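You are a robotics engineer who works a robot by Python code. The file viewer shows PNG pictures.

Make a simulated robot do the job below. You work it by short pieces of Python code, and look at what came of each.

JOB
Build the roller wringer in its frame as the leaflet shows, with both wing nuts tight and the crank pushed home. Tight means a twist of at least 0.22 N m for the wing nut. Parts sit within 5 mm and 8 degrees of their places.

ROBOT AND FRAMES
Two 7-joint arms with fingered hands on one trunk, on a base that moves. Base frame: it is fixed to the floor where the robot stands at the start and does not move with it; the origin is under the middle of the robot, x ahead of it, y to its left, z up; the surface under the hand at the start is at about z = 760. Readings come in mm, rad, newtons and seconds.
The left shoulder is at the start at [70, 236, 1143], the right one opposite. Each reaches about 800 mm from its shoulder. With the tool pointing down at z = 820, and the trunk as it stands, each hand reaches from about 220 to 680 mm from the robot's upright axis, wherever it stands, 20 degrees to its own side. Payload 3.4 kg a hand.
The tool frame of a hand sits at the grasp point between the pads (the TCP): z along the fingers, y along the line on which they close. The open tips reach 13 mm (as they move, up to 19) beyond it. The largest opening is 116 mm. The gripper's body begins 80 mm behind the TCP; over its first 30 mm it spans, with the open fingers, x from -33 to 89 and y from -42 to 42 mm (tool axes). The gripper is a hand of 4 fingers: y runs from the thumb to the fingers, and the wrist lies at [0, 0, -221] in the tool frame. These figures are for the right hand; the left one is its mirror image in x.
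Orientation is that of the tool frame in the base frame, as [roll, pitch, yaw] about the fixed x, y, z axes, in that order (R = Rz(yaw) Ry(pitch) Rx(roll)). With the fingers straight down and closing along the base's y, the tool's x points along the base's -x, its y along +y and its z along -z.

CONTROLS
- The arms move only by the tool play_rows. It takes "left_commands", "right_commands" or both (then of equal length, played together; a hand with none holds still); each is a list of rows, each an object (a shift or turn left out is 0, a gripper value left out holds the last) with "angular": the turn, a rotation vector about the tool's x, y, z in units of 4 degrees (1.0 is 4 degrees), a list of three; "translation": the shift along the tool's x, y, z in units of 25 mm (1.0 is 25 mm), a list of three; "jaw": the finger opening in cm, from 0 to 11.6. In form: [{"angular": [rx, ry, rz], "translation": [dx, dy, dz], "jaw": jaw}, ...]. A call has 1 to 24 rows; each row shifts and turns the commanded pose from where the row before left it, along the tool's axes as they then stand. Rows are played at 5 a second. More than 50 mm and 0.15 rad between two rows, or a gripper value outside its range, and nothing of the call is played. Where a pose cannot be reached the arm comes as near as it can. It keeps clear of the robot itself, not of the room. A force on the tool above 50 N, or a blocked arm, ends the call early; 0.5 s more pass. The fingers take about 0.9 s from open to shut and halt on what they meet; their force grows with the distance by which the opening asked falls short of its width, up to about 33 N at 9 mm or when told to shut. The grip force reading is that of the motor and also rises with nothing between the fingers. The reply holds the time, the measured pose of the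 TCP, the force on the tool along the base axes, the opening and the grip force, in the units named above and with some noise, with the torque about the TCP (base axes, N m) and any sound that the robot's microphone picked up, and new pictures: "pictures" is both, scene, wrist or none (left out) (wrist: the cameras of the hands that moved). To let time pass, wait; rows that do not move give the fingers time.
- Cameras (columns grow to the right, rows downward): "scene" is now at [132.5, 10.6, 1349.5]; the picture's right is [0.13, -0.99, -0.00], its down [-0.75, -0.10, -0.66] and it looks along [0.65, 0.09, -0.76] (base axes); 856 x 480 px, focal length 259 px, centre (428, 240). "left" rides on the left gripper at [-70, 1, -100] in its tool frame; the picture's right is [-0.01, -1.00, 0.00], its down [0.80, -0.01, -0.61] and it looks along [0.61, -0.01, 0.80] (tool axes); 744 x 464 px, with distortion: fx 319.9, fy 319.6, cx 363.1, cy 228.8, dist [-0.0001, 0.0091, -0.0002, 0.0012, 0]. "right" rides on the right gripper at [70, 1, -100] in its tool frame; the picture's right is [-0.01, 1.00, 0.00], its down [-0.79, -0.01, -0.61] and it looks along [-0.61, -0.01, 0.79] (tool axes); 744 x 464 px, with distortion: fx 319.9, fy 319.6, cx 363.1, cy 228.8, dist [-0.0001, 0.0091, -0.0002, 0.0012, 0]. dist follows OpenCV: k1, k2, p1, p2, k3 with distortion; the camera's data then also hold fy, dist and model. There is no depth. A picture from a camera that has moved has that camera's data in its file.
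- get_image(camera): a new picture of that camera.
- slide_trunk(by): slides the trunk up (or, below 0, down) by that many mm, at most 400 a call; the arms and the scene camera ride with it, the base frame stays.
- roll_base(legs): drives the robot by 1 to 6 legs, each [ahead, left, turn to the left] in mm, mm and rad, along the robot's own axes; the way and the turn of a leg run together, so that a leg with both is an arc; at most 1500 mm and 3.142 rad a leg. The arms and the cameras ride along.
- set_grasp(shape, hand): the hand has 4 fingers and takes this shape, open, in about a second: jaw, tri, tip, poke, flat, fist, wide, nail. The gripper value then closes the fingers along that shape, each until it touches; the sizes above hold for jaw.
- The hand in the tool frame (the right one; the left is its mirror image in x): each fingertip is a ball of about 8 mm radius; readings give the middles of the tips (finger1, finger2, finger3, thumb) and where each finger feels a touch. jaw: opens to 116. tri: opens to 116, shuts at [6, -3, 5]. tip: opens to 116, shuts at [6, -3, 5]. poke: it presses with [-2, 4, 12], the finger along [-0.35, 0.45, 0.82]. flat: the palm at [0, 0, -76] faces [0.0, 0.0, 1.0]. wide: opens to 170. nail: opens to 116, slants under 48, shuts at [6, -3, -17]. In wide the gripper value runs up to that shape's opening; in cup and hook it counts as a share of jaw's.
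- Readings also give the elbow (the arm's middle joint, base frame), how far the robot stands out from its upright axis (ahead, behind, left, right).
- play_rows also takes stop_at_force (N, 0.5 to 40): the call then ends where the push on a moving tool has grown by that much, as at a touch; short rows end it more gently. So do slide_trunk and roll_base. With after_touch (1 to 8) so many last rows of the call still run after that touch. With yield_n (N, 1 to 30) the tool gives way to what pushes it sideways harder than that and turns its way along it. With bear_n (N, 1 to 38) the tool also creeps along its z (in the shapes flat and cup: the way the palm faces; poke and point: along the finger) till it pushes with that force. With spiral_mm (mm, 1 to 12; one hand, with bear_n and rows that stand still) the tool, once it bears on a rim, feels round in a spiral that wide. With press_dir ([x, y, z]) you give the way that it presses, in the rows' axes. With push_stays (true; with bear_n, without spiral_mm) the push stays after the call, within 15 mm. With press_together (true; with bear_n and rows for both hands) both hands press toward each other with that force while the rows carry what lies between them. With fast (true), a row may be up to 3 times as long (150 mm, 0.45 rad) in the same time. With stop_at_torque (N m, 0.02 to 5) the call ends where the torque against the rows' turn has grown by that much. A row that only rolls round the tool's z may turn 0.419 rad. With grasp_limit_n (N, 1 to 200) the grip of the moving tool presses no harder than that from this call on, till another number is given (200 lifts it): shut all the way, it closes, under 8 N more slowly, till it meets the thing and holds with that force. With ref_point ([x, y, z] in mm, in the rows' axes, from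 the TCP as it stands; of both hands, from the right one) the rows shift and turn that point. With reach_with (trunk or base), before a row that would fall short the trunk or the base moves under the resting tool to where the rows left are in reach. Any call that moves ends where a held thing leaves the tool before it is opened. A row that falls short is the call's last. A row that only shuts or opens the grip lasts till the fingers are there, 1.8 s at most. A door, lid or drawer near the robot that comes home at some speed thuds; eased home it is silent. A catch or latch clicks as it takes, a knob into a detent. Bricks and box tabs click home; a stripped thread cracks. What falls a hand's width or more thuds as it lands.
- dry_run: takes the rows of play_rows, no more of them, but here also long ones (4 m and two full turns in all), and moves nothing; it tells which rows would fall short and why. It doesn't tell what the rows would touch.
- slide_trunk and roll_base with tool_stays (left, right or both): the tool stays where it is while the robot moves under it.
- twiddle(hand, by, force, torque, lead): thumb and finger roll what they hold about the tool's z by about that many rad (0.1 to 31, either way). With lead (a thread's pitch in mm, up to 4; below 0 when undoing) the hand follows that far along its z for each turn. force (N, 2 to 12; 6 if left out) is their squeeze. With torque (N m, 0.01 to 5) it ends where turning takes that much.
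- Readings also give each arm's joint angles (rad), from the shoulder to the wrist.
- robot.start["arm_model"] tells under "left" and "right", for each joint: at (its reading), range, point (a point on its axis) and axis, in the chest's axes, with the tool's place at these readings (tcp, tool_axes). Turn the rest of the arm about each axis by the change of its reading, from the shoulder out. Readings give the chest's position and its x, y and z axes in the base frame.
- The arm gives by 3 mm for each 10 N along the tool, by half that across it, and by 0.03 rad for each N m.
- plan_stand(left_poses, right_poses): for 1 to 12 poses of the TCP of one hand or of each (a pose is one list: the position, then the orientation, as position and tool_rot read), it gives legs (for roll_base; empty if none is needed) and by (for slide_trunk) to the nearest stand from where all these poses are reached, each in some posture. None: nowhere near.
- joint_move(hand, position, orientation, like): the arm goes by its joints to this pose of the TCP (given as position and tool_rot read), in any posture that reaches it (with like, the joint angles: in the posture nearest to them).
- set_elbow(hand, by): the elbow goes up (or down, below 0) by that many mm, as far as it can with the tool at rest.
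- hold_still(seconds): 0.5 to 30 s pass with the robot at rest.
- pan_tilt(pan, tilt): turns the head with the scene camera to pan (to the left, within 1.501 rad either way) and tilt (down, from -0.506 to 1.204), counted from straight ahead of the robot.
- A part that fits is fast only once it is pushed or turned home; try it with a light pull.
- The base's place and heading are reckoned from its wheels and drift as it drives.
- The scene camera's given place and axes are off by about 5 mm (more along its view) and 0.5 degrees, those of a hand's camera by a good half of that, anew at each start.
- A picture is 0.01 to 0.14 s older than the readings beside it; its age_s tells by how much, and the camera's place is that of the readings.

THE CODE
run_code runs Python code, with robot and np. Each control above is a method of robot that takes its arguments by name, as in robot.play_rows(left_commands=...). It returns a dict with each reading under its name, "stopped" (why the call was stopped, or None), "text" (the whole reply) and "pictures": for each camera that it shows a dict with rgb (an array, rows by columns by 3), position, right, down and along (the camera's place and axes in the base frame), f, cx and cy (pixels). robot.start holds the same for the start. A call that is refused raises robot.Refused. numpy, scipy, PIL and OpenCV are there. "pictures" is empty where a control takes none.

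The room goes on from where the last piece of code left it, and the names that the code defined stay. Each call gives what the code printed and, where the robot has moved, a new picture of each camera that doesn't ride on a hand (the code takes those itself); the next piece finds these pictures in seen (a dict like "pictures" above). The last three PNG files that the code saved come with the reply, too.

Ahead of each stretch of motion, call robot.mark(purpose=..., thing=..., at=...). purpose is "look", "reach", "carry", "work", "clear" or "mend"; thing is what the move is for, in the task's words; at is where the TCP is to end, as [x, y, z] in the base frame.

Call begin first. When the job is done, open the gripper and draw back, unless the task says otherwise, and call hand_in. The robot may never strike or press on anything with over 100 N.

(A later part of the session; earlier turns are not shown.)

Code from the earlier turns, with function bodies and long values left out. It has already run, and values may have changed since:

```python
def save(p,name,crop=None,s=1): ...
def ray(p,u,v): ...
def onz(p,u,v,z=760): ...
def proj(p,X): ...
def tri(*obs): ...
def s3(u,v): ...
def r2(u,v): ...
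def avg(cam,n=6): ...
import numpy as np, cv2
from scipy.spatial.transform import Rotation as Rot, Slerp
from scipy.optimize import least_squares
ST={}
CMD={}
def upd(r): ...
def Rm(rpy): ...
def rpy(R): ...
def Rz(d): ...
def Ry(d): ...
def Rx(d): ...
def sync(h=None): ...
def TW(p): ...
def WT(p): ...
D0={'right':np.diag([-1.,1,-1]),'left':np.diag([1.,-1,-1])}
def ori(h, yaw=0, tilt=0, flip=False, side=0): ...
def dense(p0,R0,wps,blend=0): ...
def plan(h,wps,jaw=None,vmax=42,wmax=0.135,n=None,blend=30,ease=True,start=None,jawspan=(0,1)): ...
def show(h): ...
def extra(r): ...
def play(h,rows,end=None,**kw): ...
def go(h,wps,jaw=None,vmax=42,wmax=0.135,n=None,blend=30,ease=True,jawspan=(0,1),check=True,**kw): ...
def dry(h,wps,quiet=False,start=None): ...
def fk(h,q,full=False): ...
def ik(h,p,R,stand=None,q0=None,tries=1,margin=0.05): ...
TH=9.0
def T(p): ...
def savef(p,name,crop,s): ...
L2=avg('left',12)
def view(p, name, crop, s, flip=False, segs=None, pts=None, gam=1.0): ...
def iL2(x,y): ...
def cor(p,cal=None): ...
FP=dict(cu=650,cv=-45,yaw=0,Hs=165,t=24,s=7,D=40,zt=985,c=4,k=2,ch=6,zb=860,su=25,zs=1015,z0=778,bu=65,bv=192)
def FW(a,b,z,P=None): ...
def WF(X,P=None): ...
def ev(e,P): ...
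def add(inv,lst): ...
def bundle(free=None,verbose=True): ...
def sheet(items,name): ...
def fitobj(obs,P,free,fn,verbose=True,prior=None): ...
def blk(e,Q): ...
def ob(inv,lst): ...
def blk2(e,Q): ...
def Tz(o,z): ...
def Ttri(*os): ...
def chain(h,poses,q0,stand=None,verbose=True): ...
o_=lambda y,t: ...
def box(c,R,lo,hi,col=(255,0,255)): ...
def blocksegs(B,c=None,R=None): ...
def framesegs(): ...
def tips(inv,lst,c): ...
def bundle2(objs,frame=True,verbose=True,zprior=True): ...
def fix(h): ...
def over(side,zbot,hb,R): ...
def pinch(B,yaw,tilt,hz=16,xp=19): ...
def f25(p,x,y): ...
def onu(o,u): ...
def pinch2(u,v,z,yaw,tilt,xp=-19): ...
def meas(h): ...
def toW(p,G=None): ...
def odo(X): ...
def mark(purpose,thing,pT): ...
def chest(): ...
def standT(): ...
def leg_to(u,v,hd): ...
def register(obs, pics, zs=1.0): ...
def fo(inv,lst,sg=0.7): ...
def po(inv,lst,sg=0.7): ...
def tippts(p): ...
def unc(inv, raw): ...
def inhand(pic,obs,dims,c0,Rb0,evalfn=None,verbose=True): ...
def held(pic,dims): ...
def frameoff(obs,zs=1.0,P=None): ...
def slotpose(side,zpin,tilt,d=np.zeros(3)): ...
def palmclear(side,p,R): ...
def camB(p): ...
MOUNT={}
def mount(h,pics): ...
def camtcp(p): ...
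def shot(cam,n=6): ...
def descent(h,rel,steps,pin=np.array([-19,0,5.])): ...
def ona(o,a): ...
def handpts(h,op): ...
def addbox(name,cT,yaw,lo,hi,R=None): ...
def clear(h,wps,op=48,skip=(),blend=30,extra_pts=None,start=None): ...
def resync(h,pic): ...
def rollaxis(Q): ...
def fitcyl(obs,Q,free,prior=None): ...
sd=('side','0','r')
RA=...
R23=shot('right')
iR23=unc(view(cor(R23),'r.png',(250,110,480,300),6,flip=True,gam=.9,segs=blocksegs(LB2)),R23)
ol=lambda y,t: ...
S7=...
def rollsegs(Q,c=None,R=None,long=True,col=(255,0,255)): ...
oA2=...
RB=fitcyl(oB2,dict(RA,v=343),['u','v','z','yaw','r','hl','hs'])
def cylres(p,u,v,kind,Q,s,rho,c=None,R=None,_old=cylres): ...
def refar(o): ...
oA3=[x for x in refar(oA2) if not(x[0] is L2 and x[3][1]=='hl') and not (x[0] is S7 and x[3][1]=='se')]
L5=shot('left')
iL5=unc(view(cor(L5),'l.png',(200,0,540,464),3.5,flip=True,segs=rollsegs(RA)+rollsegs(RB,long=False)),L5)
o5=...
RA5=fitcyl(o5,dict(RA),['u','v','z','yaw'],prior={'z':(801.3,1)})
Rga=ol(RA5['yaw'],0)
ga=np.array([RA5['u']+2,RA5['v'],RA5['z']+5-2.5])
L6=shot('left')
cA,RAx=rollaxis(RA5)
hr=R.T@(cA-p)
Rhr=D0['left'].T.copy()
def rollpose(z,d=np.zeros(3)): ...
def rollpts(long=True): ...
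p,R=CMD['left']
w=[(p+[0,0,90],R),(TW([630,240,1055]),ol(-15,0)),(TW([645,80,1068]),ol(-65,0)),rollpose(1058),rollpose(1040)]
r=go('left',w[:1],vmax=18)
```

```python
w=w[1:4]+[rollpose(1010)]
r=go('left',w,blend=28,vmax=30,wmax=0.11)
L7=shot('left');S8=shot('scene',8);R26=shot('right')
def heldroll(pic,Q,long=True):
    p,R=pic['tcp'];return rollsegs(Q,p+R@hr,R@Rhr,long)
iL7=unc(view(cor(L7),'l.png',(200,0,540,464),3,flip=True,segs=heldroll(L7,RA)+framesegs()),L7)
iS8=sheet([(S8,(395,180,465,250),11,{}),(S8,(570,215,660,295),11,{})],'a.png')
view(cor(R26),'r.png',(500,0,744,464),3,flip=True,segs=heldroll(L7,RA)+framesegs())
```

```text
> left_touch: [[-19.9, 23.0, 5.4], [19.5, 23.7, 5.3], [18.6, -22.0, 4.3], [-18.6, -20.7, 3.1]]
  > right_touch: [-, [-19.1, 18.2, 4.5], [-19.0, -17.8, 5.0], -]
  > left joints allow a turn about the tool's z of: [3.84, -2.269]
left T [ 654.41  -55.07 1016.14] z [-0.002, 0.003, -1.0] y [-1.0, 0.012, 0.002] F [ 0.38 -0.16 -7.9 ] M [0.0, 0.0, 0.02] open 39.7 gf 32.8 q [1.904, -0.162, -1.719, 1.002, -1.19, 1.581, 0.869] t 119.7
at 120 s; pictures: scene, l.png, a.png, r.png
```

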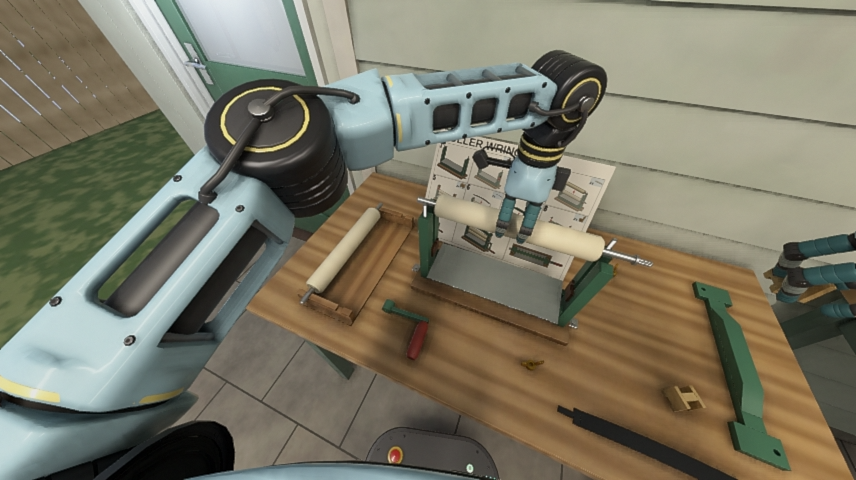

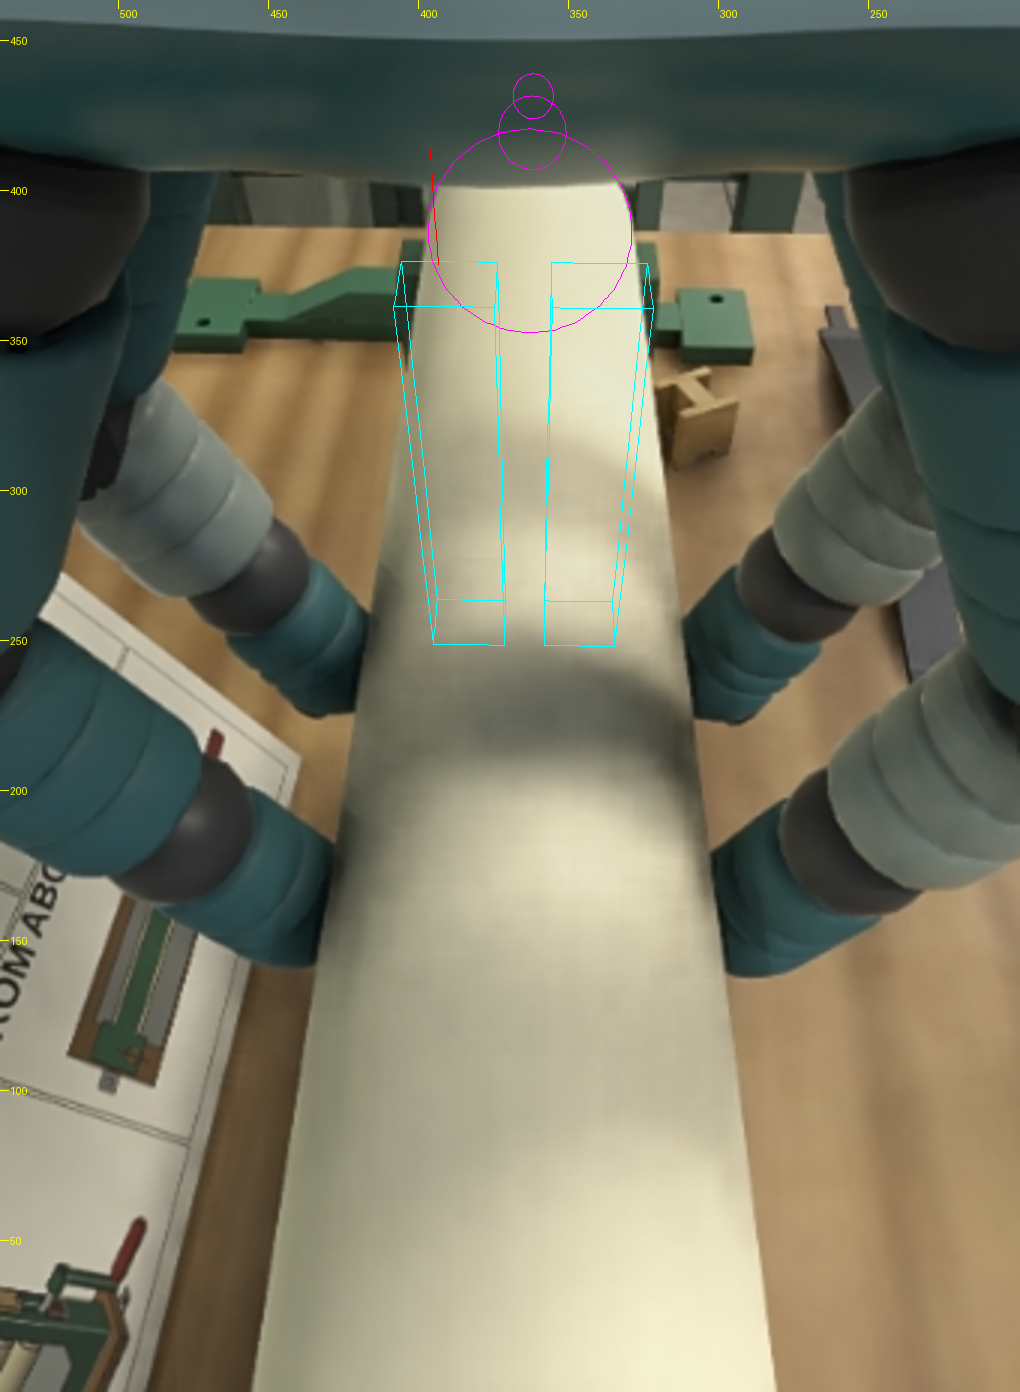

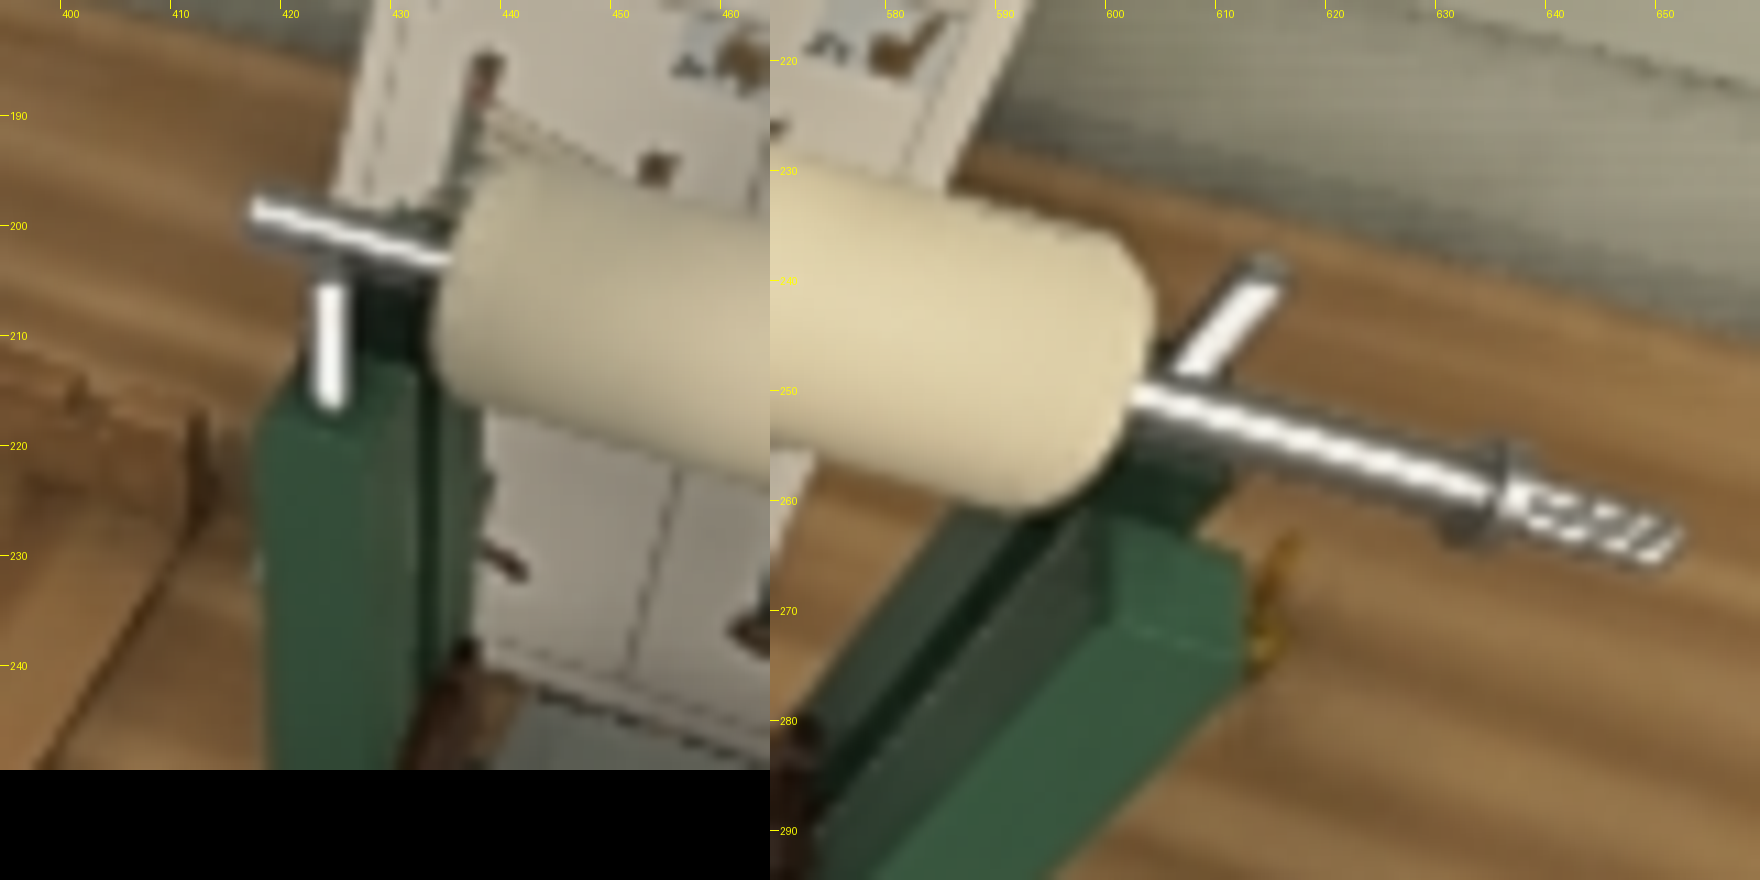

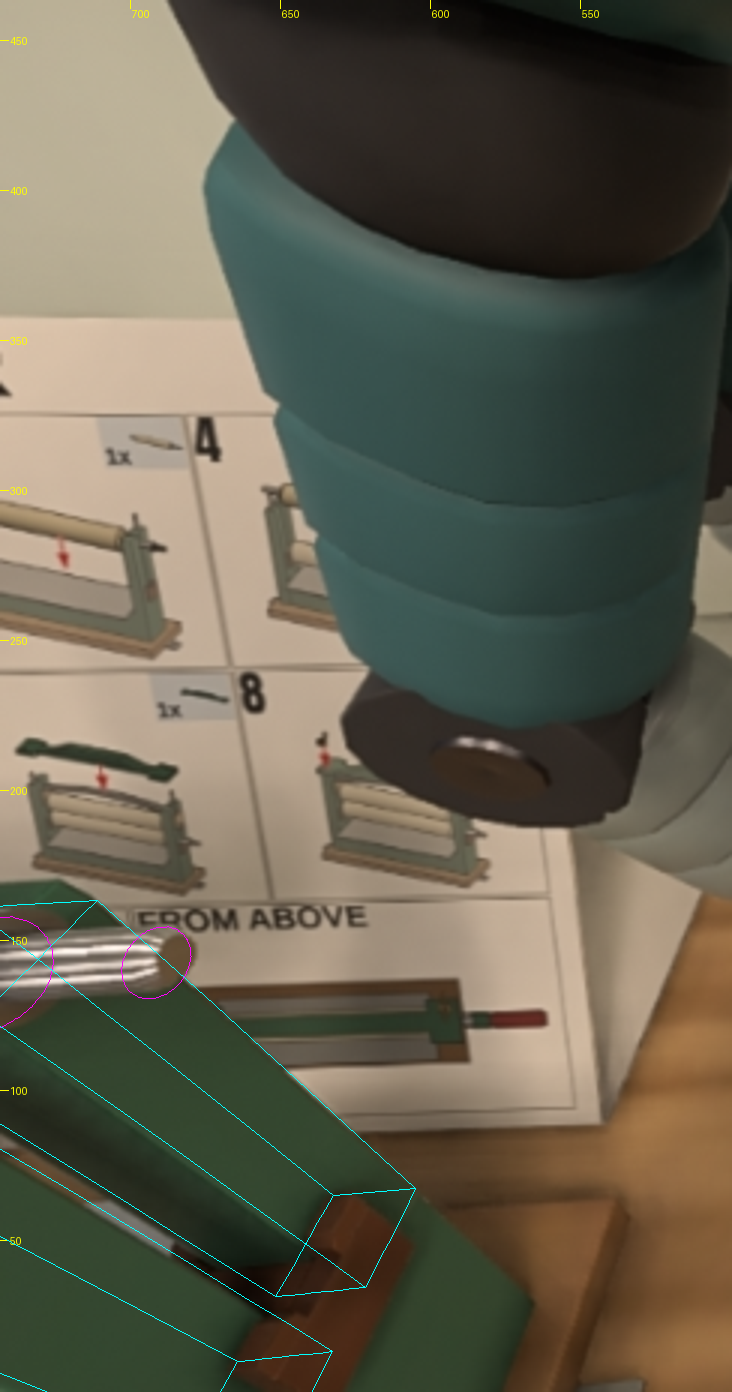

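```python
fo_=frameoff(ob(iS8,[(1268,272,'su,-Hs,zs'),(1113,622,'-D,Ri-k,zt'),(1240,657,'-D,Ro+k,zt'),(1111,520,'-s-c,Ri-k,zt'),(1238,555,'-s-c,Ro+k,zt'),(331,396,'-su,Hs,zt'),(275,417,'-D,Lo-k,zt'),(350,441,'-D,Li+k,zt')]),zs=.5)
o8=ob(iS8,[(520,166,sd),(740,215,sd),(500,406,sd),(750,476,sd),(800,157,sd),(1080,226,sd),(790,446,sd),(990,502,sd),(247,208,('near','-hs','rs')),(433,330,('near','-hl','r-2')),(1156,310,('far','hl','r-2')),(1683,535,('far','se','re-1')),(300,220,('side','0','0')),(1400,462,('side','0','0'))])
o8=[x for x in o8 if x[3]!=('side','0','0')]
o7=ob(iL7,[(422,260,sd),(636,225,sd),(252,1380,sd),(776,1380,sd),(372,600,sd),(680,580,sd)])
p,R=L7['tcp'];c=WT(p+R@hr)
Q8=fitcyl(o8+o7,dict(RA,u=c[0],v=c[1],z=c[2],yaw=-90.5,pit=0),['u','v','z','yaw','pit','se'])
print('by hand',WF(p+R@hr),'by pictures',WF(TW([Q8['u'],Q8['v'],Q8['z']])-TW(fo_)),'yaw',Q8['yaw']+90-FP['yaw'])
```

```text
frame seen off by [0.55 0.17 0.17] rms 0.33362069466546634
{'u': 652.77, 'v': -50.84, 'z': 1012.27, 'yaw': -90.35, 'r': 22.43, 'rs': 5.67, 'hl': 144.19, 'hs': 187.35, 'sc': 198.17, 'wc': 4, 'rc': 8.63, 'se': 220.37, 're': 5.44, 'pit': -0.21} [-0.8, -0.0, -1.0, -1.2, -0.5, -0.1, -0.4, -0.5, 0.4, 0.6, 0.8, -0.0, 0.1, -0.1, -0.0, -0.0, -0.3, 0.2]
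by hand [  -1.47    0.81 1010.35] by pictures [  -2.99    0.47 1012.1 ] yaw 0.13055607406955572
at 120 s; pictures: none, as the robot has not moved
```

```python
p,R=CMD['left'];d=TW([0.9,-0.6,0]);z0_=1011
r=go('left',[(p+d+[0,0,-8],R),(p+d+[0,0,888-z0_],R)],vmax=6,blend=3,stop_at_force=6)
L8=shot('left');S9=shot('scene',8);R27=shot('right')
p,R=L8['tcp'];print('roller axis',WF(p+R@hr))
iS9=sheet([(S9,(405,205,465,275),11,dict(gam=.7)),(S9,(545,255,630,325),11,dict(gam=.7))],'a.png')
iR27=view(R27,'r.png',(560,0,744,120),7,flip=True,gam=.6)
```

```text
> left_touch: [[-18.7, 23.0, 4.9], [18.8, 23.0, 3.9], [19.5, -21.9, 4.8], [-18.2, -22.1, 2.8]]
  > right_touch: [-, [-18.6, 17.5, 5.4], [-18.9, -17.7, 5.1], -]
  > left joints allow a turn about the tool's z of: [3.84, -2.094]
left T [655.68 -55.37 896.34] z [0.001, -0.0, -1.0] y [-1.0, 0.012, -0.001] F [ 1.44 -1.14 -3.3 ] M [-0.09, 0.01, 0.01] open 39.7 gf 32.9 q [1.719, -0.169, -1.874, 1.056, -1.278, 1.36, 0.899] t 125.2
roller axis [ -0.76  -0.14 889.43]
at 125 s; pictures: scene, a.png, r.png
```

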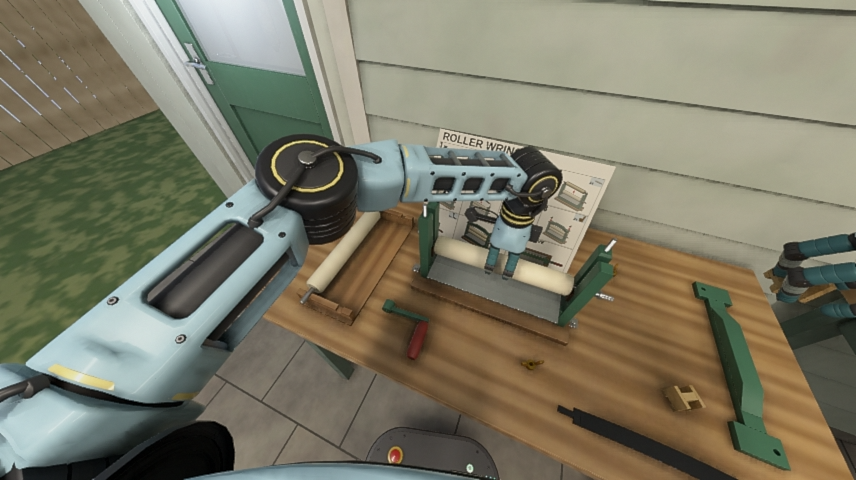

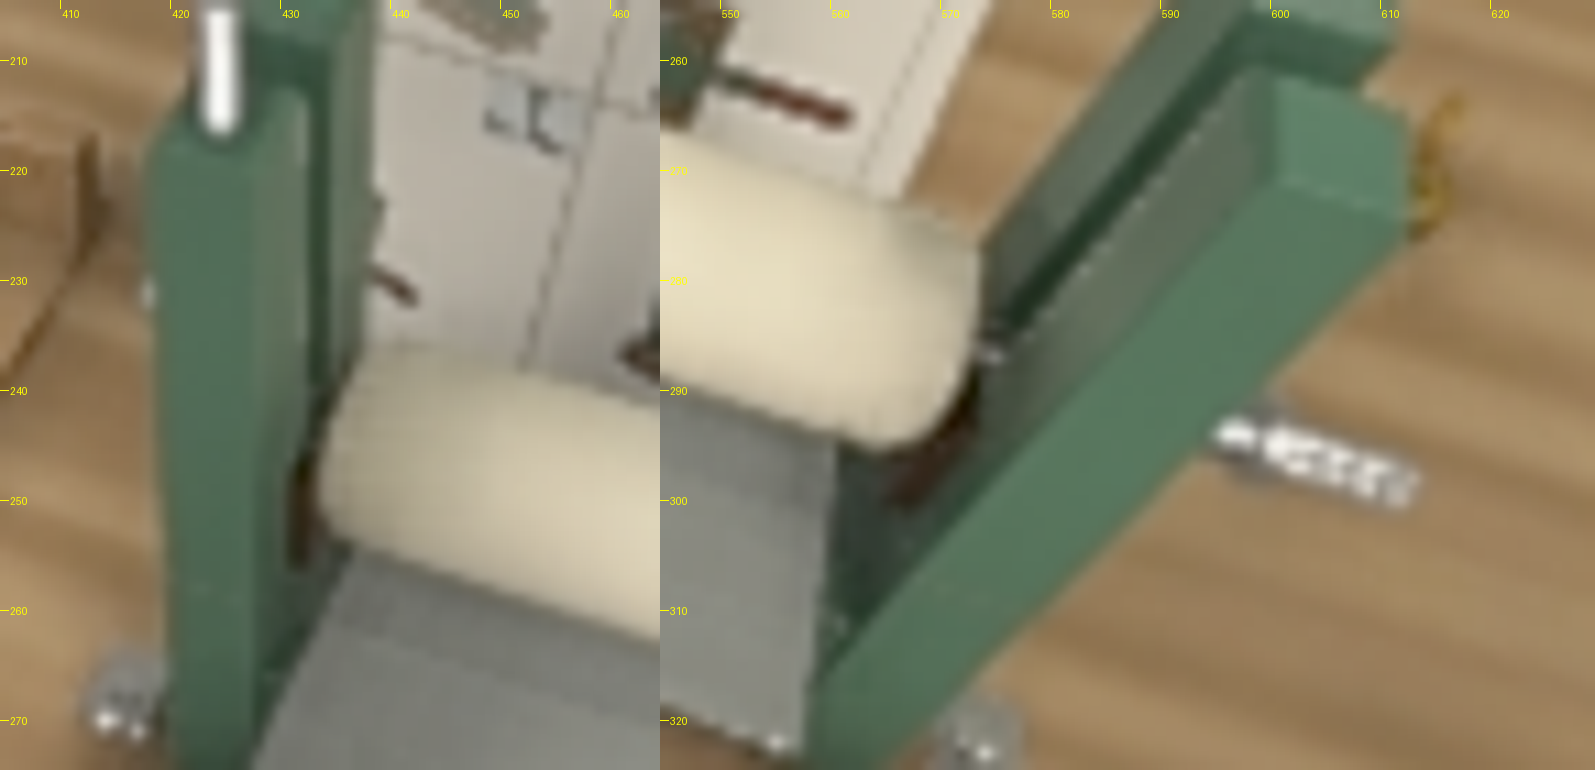

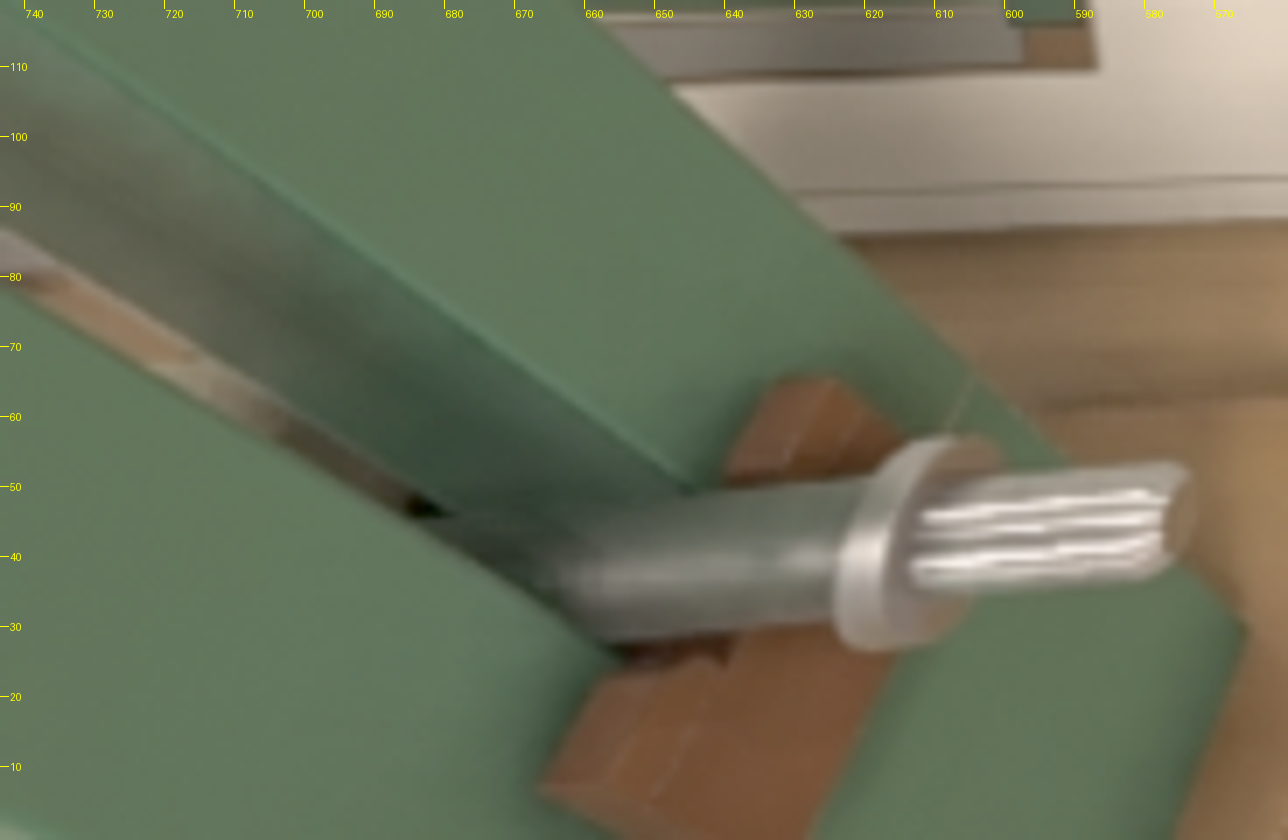

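```python
p,R=CMD['left']
Rgb=ol(RB['yaw'],0);gb=np.array([RB['u']-1.5,RB['v'],RB['z']+3])
w=[(p+[0,0,120],R),(TW([640,30,1062]),ol(-75,0)),(TW([628,240,1050]),ol(-25,0)),(TW(gb+[0,-5,130]),Rgb),(TW(gb+[0,0,60]),Rgb)]
t=dry('left',w);c=clear('left',w,op=64,blend=40)
if 'every' in t and min(c.values())>8:
    mark('clear','lower roller',WT(p+[0,0,120]))
    r=upd(robot.play_rows(left_commands=[{'jaw':6.4}]));show('left')
    mark('reach','upper roller',gb)
    r=go('left',w,blend=40)
    L9=shot('left')
    iL9=unc(view(cor(L9),'l.png',(200,0,540,464),3.5,flip=True,segs=rollsegs(RB,long=False)),L9)
```

```text
19 every row is in reach
left fingertips at the last pose, as now bent (base frame): [[555.0, 408.0, 862.0], [592.0, 414.0, 862.0], [585.0, 466.0, 862.0], [547.0, 461.0, 862.0]]
clear {'studL': 23.5, 'tray': 32.3, 'rack': 16.9}
left T [656.02 -55.83 896.74] z [-0.001, 0.004, -1.0] y [-1.0, 0.012, 0.001] F [0.43 0.13 0.6 ] M [0.01, -0.03, 0.01] open 63.5 gf 0.0 q [1.719, -0.176, -1.874, 1.047, -1.276, 1.365, 0.895] t 127.2
  > right_touch: [-, [-19.0, 17.3, 5.1], [-19.1, -17.6, 5.3], -]
  > left joints allow a turn about the tool's z of: [4.712, -1.222]
left T [628.7  343.99 869.04] z [0.003, 0.001, -1.0] y [-0.013, -1.0, -0.001] F [-0.13  0.43 -1.2 ] M [-0.03, 0.01, 0.0] open 63.8 gf 0.0 q [1.791, 0.759, -2.079, 1.347, -1.33, 1.26, 1.805] t 132.3
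at 132 s; pictures: scene, l.png
```

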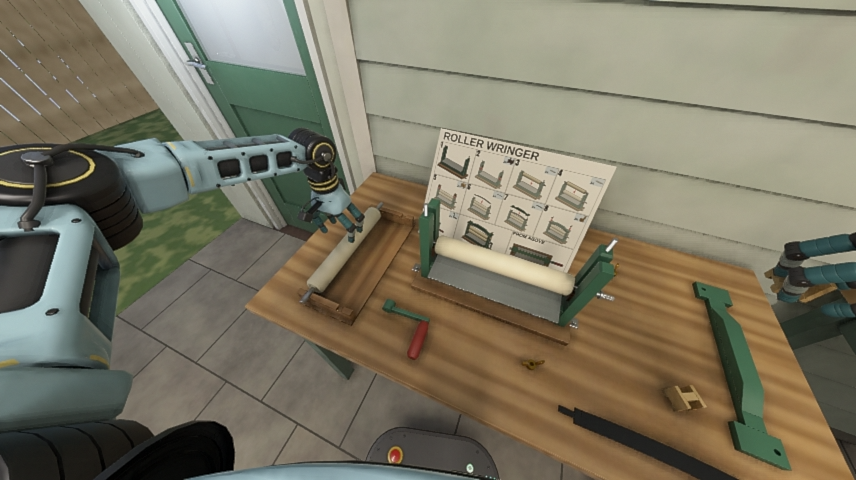

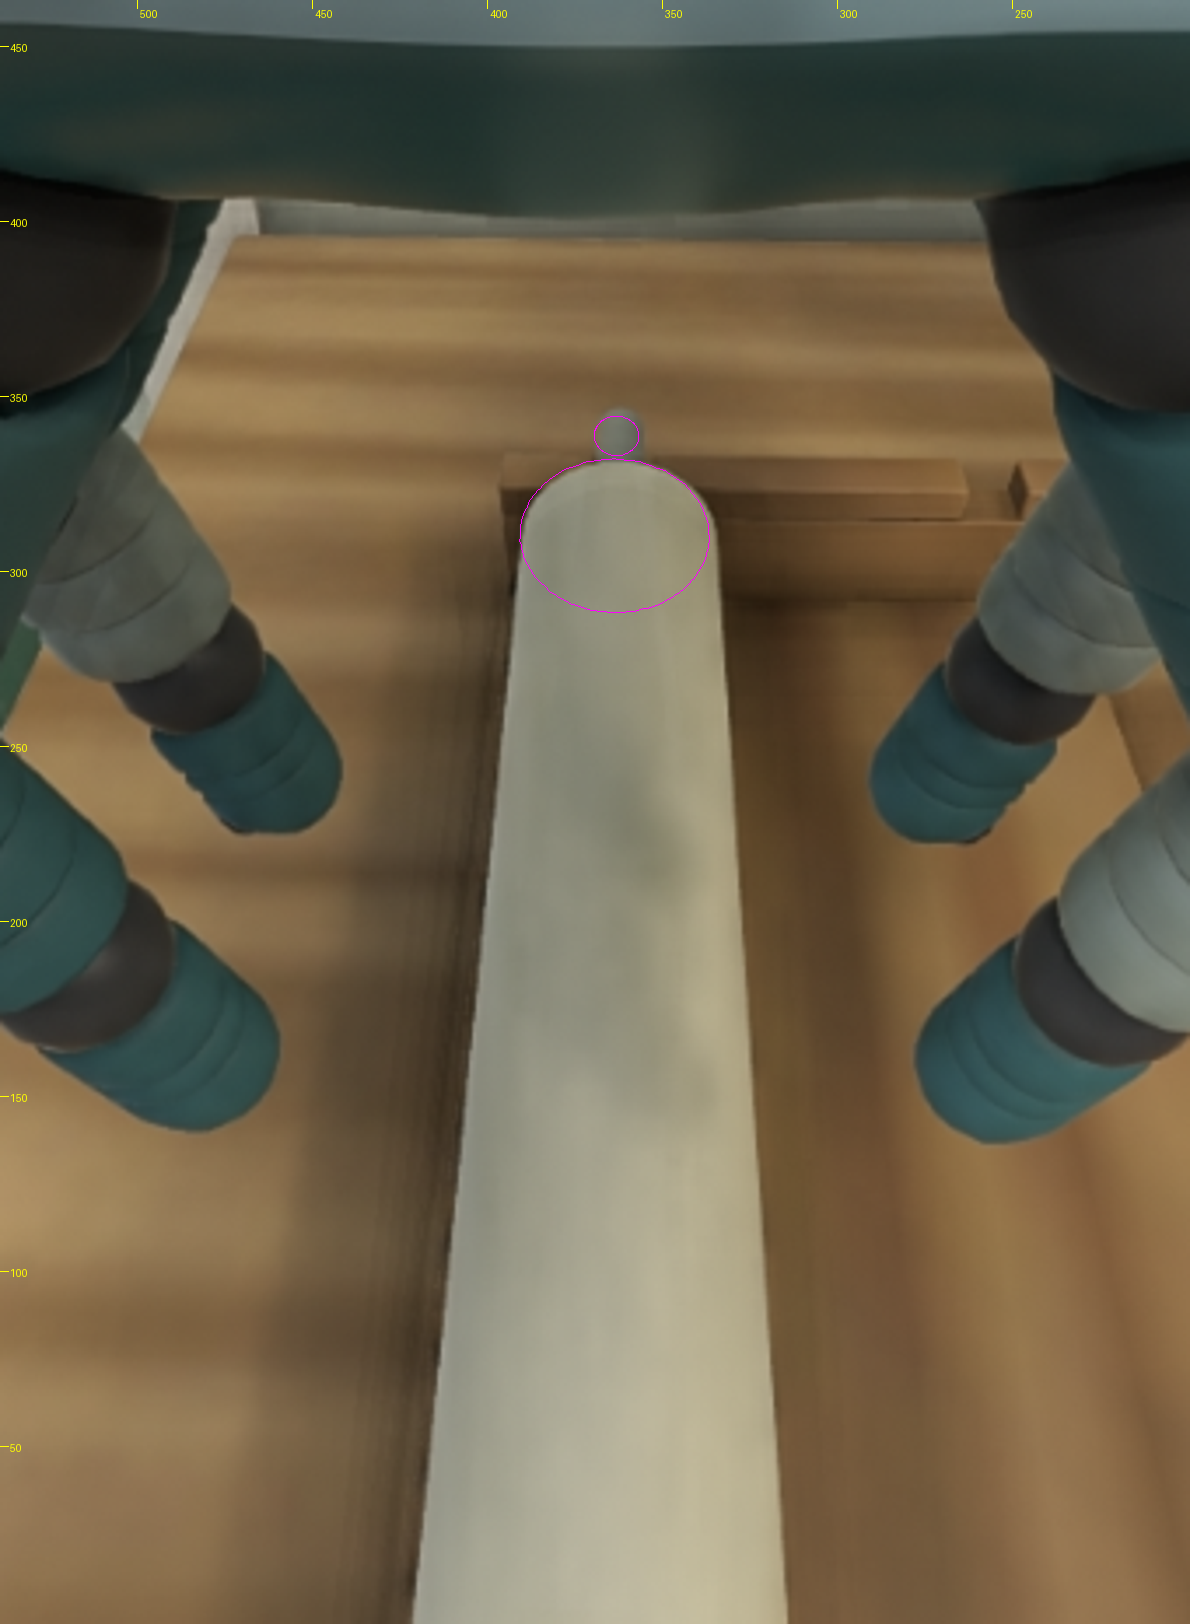

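```python
def fitmount(h,pic,lst):
    m0,Q=MOUNT[h];R=camB(pic)@Q.T;pc=cor(pic)
    def f(x):
        tcp=pic['position']-R@x[:3];r=[]
        for (p,u,v),c in lst:
            O,d=ray(pc,u,v);X=tcp+R@np.array(c,float)-O;r.append(np.linalg.norm(X-(X@d)*d)-x[3])
        return np.r_[r,(x[3]-7.8)*1.0,(x[:3]-m0)*.1]
    s=least_squares(f,np.r_[m0,7.8]);print(s.x,np.round(s.fun,1));return s.x[:3]
y=63.8/2+8
lst=[(iL9(*q),(-19,-y,5)) for q in[(280,1045),(265,1090),(235,1120),(195,1131),(262,995)]]+[(iL9(*q),(-19,y,5)) for q in[(915,1057),(928,1103),(960,1133),(1000,1143),(932,1008)]]
lst+=[(iL9(*q),(19,-y,5)) for q in[(342,770),(330,808),(295,832),(330,728)]]+[(iL9(*q),(19,y,5)) for q in[(870,780),(882,818),(915,840),(882,738)]]
mL=fitmount('left',L9,lst)
y=47.8/2+8
lst=[(iR23(*q),(19,y,5)) for q in[(278,850),(258,920),(205,975),(135,993),(255,770)]]+[(iR23(*q),(19,-y,5)) for q in[(1137,835),(1155,910),(1210,968),(1285,989),(1160,765)]]
lst+=[(iR23(*q),(-19,y,5)) for q in[(352,335),(335,395),(285,440),(335,272)]]+[(iR23(*q),(-19,-y,5)) for q in[(1060,330),(1075,388),(1125,435),(1078,268)]]
mR=fitmount('right',R23,lst)
print(WT(L9['tcp'][0]),WT(meas('left')[0]),WT(R27['tcp'][0]),WT(meas('right')[0]))
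```

```text
[-71.02   0.63 -98.91   7.67] [-0.3 -0.5 -0.3 -0.1  0.3 -0.2 -0.2 -0.   0.   0.2 -0.1  0.2  0.4  0.2 -0.3  0.2  0.4 -0.1 -0.1 -0.1 -0.   0.1]
[ 67.93   1.36 -99.56   7.66] [-0.3 -0.3 -0.2 -0.3 -0.1  0.1  0.2  0.2  0.2 -0.   0.2  0.1  0.1  0.4 -0.3 -0.1  0.2 -0.2 -0.1 -0.2  0.   0.1]
[629.03 343.66 868.27] [628.7  343.99 869.04] [ 633.7  -425.74 1058.96] [ 634.12 -424.91 1058.24]
at 132 s; pictures: none, as the robot has not moved
```

```python
MOUNT['left']=(mL,MOUNT['left'][1]);MOUNT['right']=(mR,MOUNT['right'][1])
L9['tcp']=camtcp(L9);resync('left',L9)
o9=ob(iL9,[(519,570,sd),(719,570,sd),(414,1600,sd),(787,1600,sd),(474,1000,sd),(748,1000,sd),(620,461,('far','hl','r-2')),(619,408,('far','hs','rs'))])
RB5=fitcyl(o9,dict(RA,v=343),['u','v','z','yaw'],prior={'z':(801.3,1)})
Rgb=ol(RB5['yaw'],0);gb=np.array([RB5['u'],RB5['v'],RB5['z']+5-2.5])
r=go('left',[(TW(gb),Rgb)],vmax=22)
r=upd(robot.play_rows(left_commands=[{'jaw':0.},{}]));extra(r);show('left')
L10=shot('left');p,R=L10['tcp'];cB,RBx=rollaxis(RB5);hr=R.T@(cB-p);print('roller in hand',hr);hr[1]=0.5
if ST['left_grasp_force']>25 and 36<ST['left_opening']<44:
    resync('left',L10);p,R=CMD['left']
    w=[(p+[0,0,100],R),(TW([630,300,1050]),ol(-15,0)),(TW([645,100,1068]),ol(-65,0)),rollpose(1058),rollpose(1010)]
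    c=clear('left',w,op=40,blend=28,extra_pts=rollpts(False),skip=('rack','table'))
    mark('carry','upper roller',WT(rollpose(936)[0]))
    r=go('left',w,blend=28,vmax=30,wmax=0.11)
    L11=shot('left');S10=shot('scene',8)
    iL11=unc(view(cor(L11),'l.png',(280,200,450,420),5,flip=True,segs=heldroll(L11,RA,False)+framesegs()),L11)
    iS10=sheet([(S10,(395,180,465,250),11,{}),(S10,(570,215,660,295),11,{})],'a.png')
```

```text
{'u': 629.98, 'v': 342.64, 'z': 802.68, 'yaw': -0.75, 'r': 22.43, 'rs': 5.67, 'hl': 144.19, 'hs': 187.35, 'sc': 198.17, 'wc': 4, 'rc': 8.63, 'se': 221.29, 're': 5.44} [0.1, 0.1, 0.1, 0.2, 0.5, 0.3, 0.3, -0.4, 0.7]
  > right_touch: [-, [-18.9, 17.9, 4.5], [-19.1, -18.2, 5.0], -]
  > left joints allow a turn about the tool's z of: [4.712, -1.222]
left T [628.51 342.81 802.84] z [0.001, -0.001, -1.0] y [-0.012, -1.0, 0.001] F [0.11 0.08 0.2 ] M [0.05, 0.05, -0.01] open 63.8 gf 0.0 q [1.651, 0.712, -2.093, 1.271, -1.361, 1.141, 1.792] t 133.8
  > left_touch: [[-19.7, 22.7, 3.9], [18.4, 22.9, 3.8], [19.5, -21.8, 3.4], [-19.2, -22.6, 2.9]]
  > right_touch: [-, [-18.7, 18.6, 5.1], [-19.0, -18.1, 5.1], -]
  > left joints allow a turn about the tool's z of: [4.712, -1.222]
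left T [628.72 342.88 801.94] z [0.003, -0.001, -1.0] y [-0.014, -1.0, 0.001] F [ 0.34  0.25 -0.1 ] M [0.0, -0.04, -0.03] open 39.5 gf 32.8 q [1.651, 0.714, -2.093, 1.274, -1.363, 1.14, 1.792] t 136.1
roller in hand [ 0.86  1.86 -1.14]
clear {'postL': 12.0, 'studL': 11.0, 'postR': 12.0, 'studR': 11.0}
  > left_touch: [[-18.5, 22.6, 4.1], [19.4, 23.2, 4.3], [19.0, -22.0, 3.4], [-19.2, -21.1, 2.9]]
  > right_touch: [-, [-18.8, 17.5, 5.1], [-19.3, -17.7, 4.5], -]
  > left joints allow a turn about the tool's z of: [3.84, -2.269]
  > left_touch: [[-19.6, 23.4, 4.5], [19.4, 23.6, 4.3], [19.1, -21.6, 3.9], [-18.7, -22.3, 3.5]]
  > right_touch: [-, [-19.3, 18.1, 5.4], [-18.5, -19.0, 5.0], -]
  > left joints allow a turn about the tool's z of: [3.84, -2.269]
left T [ 656.85  -51.81 1010.44] z [-0.008, 0.005, -1.0] y [-1.0, 0.006, 0.008] F [-0.15 -0.28 -8.6 ] M [-0.01, 0.02, 0.05] open 39.2 gf 33.2 q [1.895, -0.168, -1.735, 0.99, -1.185, 1.576, 0.862] t 143.0
at 143 s; pictures: scene, l.png, a.png
```

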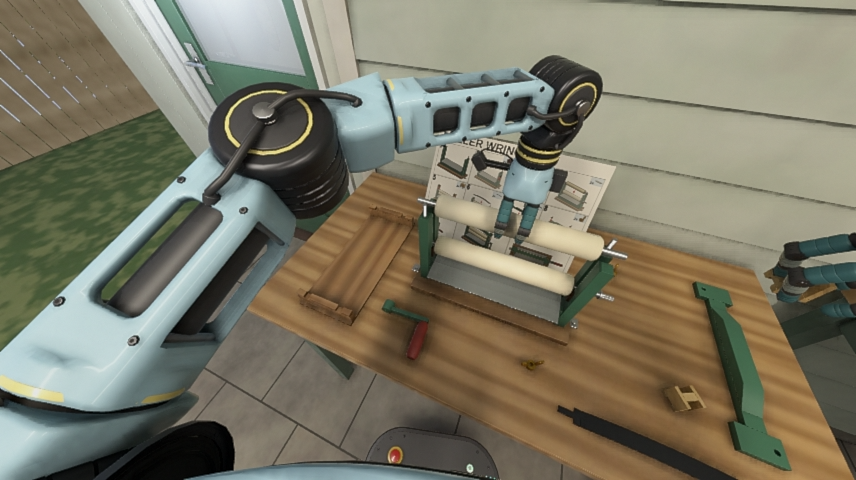

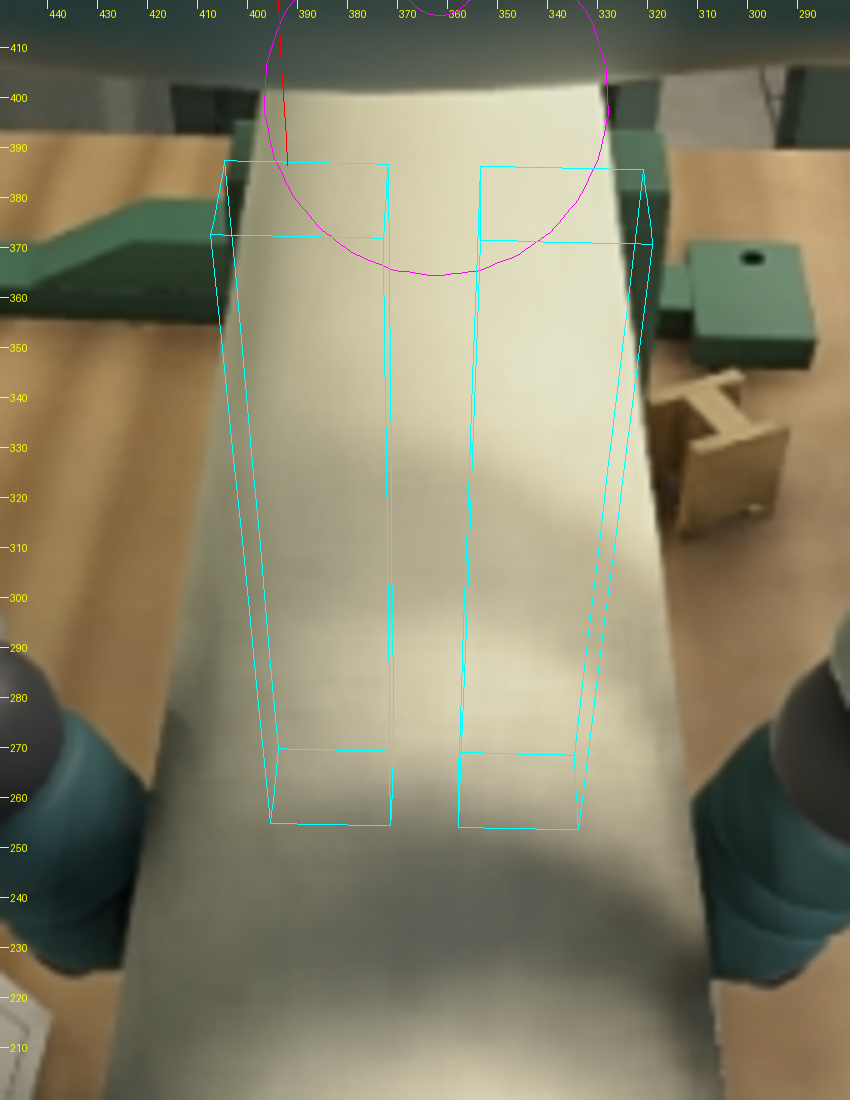

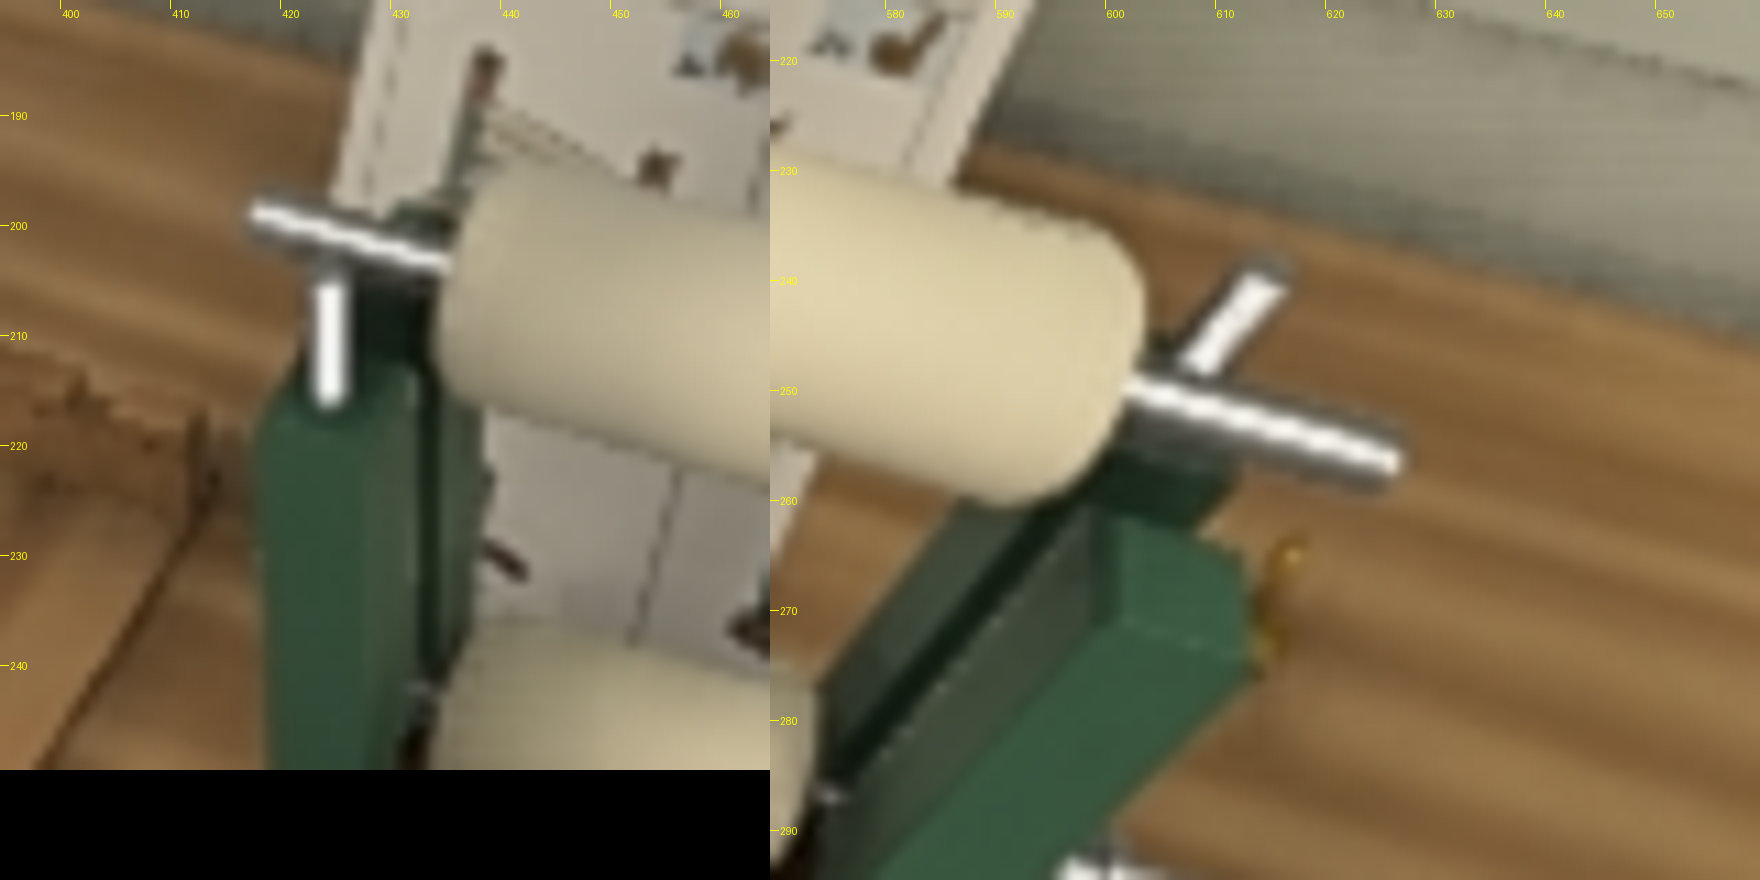

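```python
fo_=frameoff(ob(iS10,[(1270,270,'su,-Hs,zs'),(1118,620,'-D,Ri-k,zt'),(1245,656,'-D,Ro+k,zt'),(1115,519,'-s-c,Ri-k,zt'),(1241,553,'-s-c,Ro+k,zt'),(330,394,'-su,Hs,zt'),(274,415,'-D,Lo-k,zt'),(350,439,'-D,Li+k,zt')]),zs=.5)
o8=ob(iS10,[(520,166,sd),(740,214,sd),(500,406,sd),(750,476,sd),(800,153,sd),(1080,221,sd),(790,442,sd),(980,496,sd),(248,210,('near','-hs','rs')),(437,325,('near','-hl','r-2')),(1147,305,('far','hl','r-2')),(1407,455,('far','hs','rs'))])
o7=ob(iL11,[(252,150,sd),(612,150,sd),(104,1080,sd),(723,1080,sd),(190,580,sd),(668,580,sd)])
p,R=L11['tcp'];c=WT(p+R@hr)
Q10=fitcyl(o8+o7,dict(RA,u=c[0],v=c[1],z=c[2],yaw=-90.5,pit=0),['u','v','z','yaw','pit'])
print('by hand',WF(p+R@hr),'by pictures',WF(TW([Q10['u'],Q10['v'],Q10['z']])-TW(fo_)),'yaw',Q10['yaw']+90-FP['yaw'])
```

```text
frame seen off by [0.49 0.01 0.24] rms 0.32379938904763206
{'u': 654.32, 'v': -49.94, 'z': 1009.3, 'yaw': -90.22, 'r': 22.43, 'rs': 5.67, 'hl': 144.19, 'hs': 187.35, 'sc': 198.17, 'wc': 4, 'rc': 8.63, 'se': 221.29, 're': 5.44, 'pit': -0.29} [-0.4, 0.5, -1.3, -1.5, 0.2, 0.7, -0.9, -1.0, 0.6, 0.9, 0.4, 0.6, 0.0, -0.4, -0.7, -0.7, -1.4, 0.3]
by hand [  -0.82   -2.4  1009.7 ] by pictures [  -1.38    1.55 1009.06] yaw 0.26007293028605316
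at 143 s; pictures: none, as the robot has not moved
```

```python
p,R=CMD['left'];d=TW([-0.8,-1.1,0]);R2=Rz(-0.2)@R
r=go('left',[(p+d+[0,0,-7],R2),(p+d+[0,0,932-1009.3],R2)],vmax=6,blend=3,stop_at_force=6)
L12=shot('left');S11=shot('scene',8)
p,R=L12['tcp'];print('roller axis',WF(p+R@hr))
iS11=sheet([(S11,(405,195,465,265),11,dict(gam=.7)),(S11,(545,240,630,310),11,dict(gam=.7))],'a.png')
```

```text
> left_touch: [[-18.4, 22.3, 4.2], [19.3, 21.8, 4.2], [18.6, -21.6, 4.3], [-18.9, -22.0, 2.7]]
  > right_touch: [-, [-18.9, 17.6, 5.3], [-18.6, -18.3, 4.2], -]
  > left joints allow a turn about the tool's z of: [3.84, -2.094]
  > stopped in row 15 (left hand): the force on the tool changed by as much as was asked; the commanded pose now lies on the row's line, as far along as the tool got
left T [655.68 -52.84 937.24] z [-0.009, 0.003, -1.0] y [-1.0, 0.008, 0.009] F [-0.32  0.56 -6.3 ] M [-0.09, 0.01, -0.05] open 39.5 gf 33.2 q [1.778, -0.159, -1.812, 1.051, -1.253, 1.447, 0.894] t 147.0
roller axis [ -0.    -2.3  936.76]
at 147 s; pictures: scene, a.png
```

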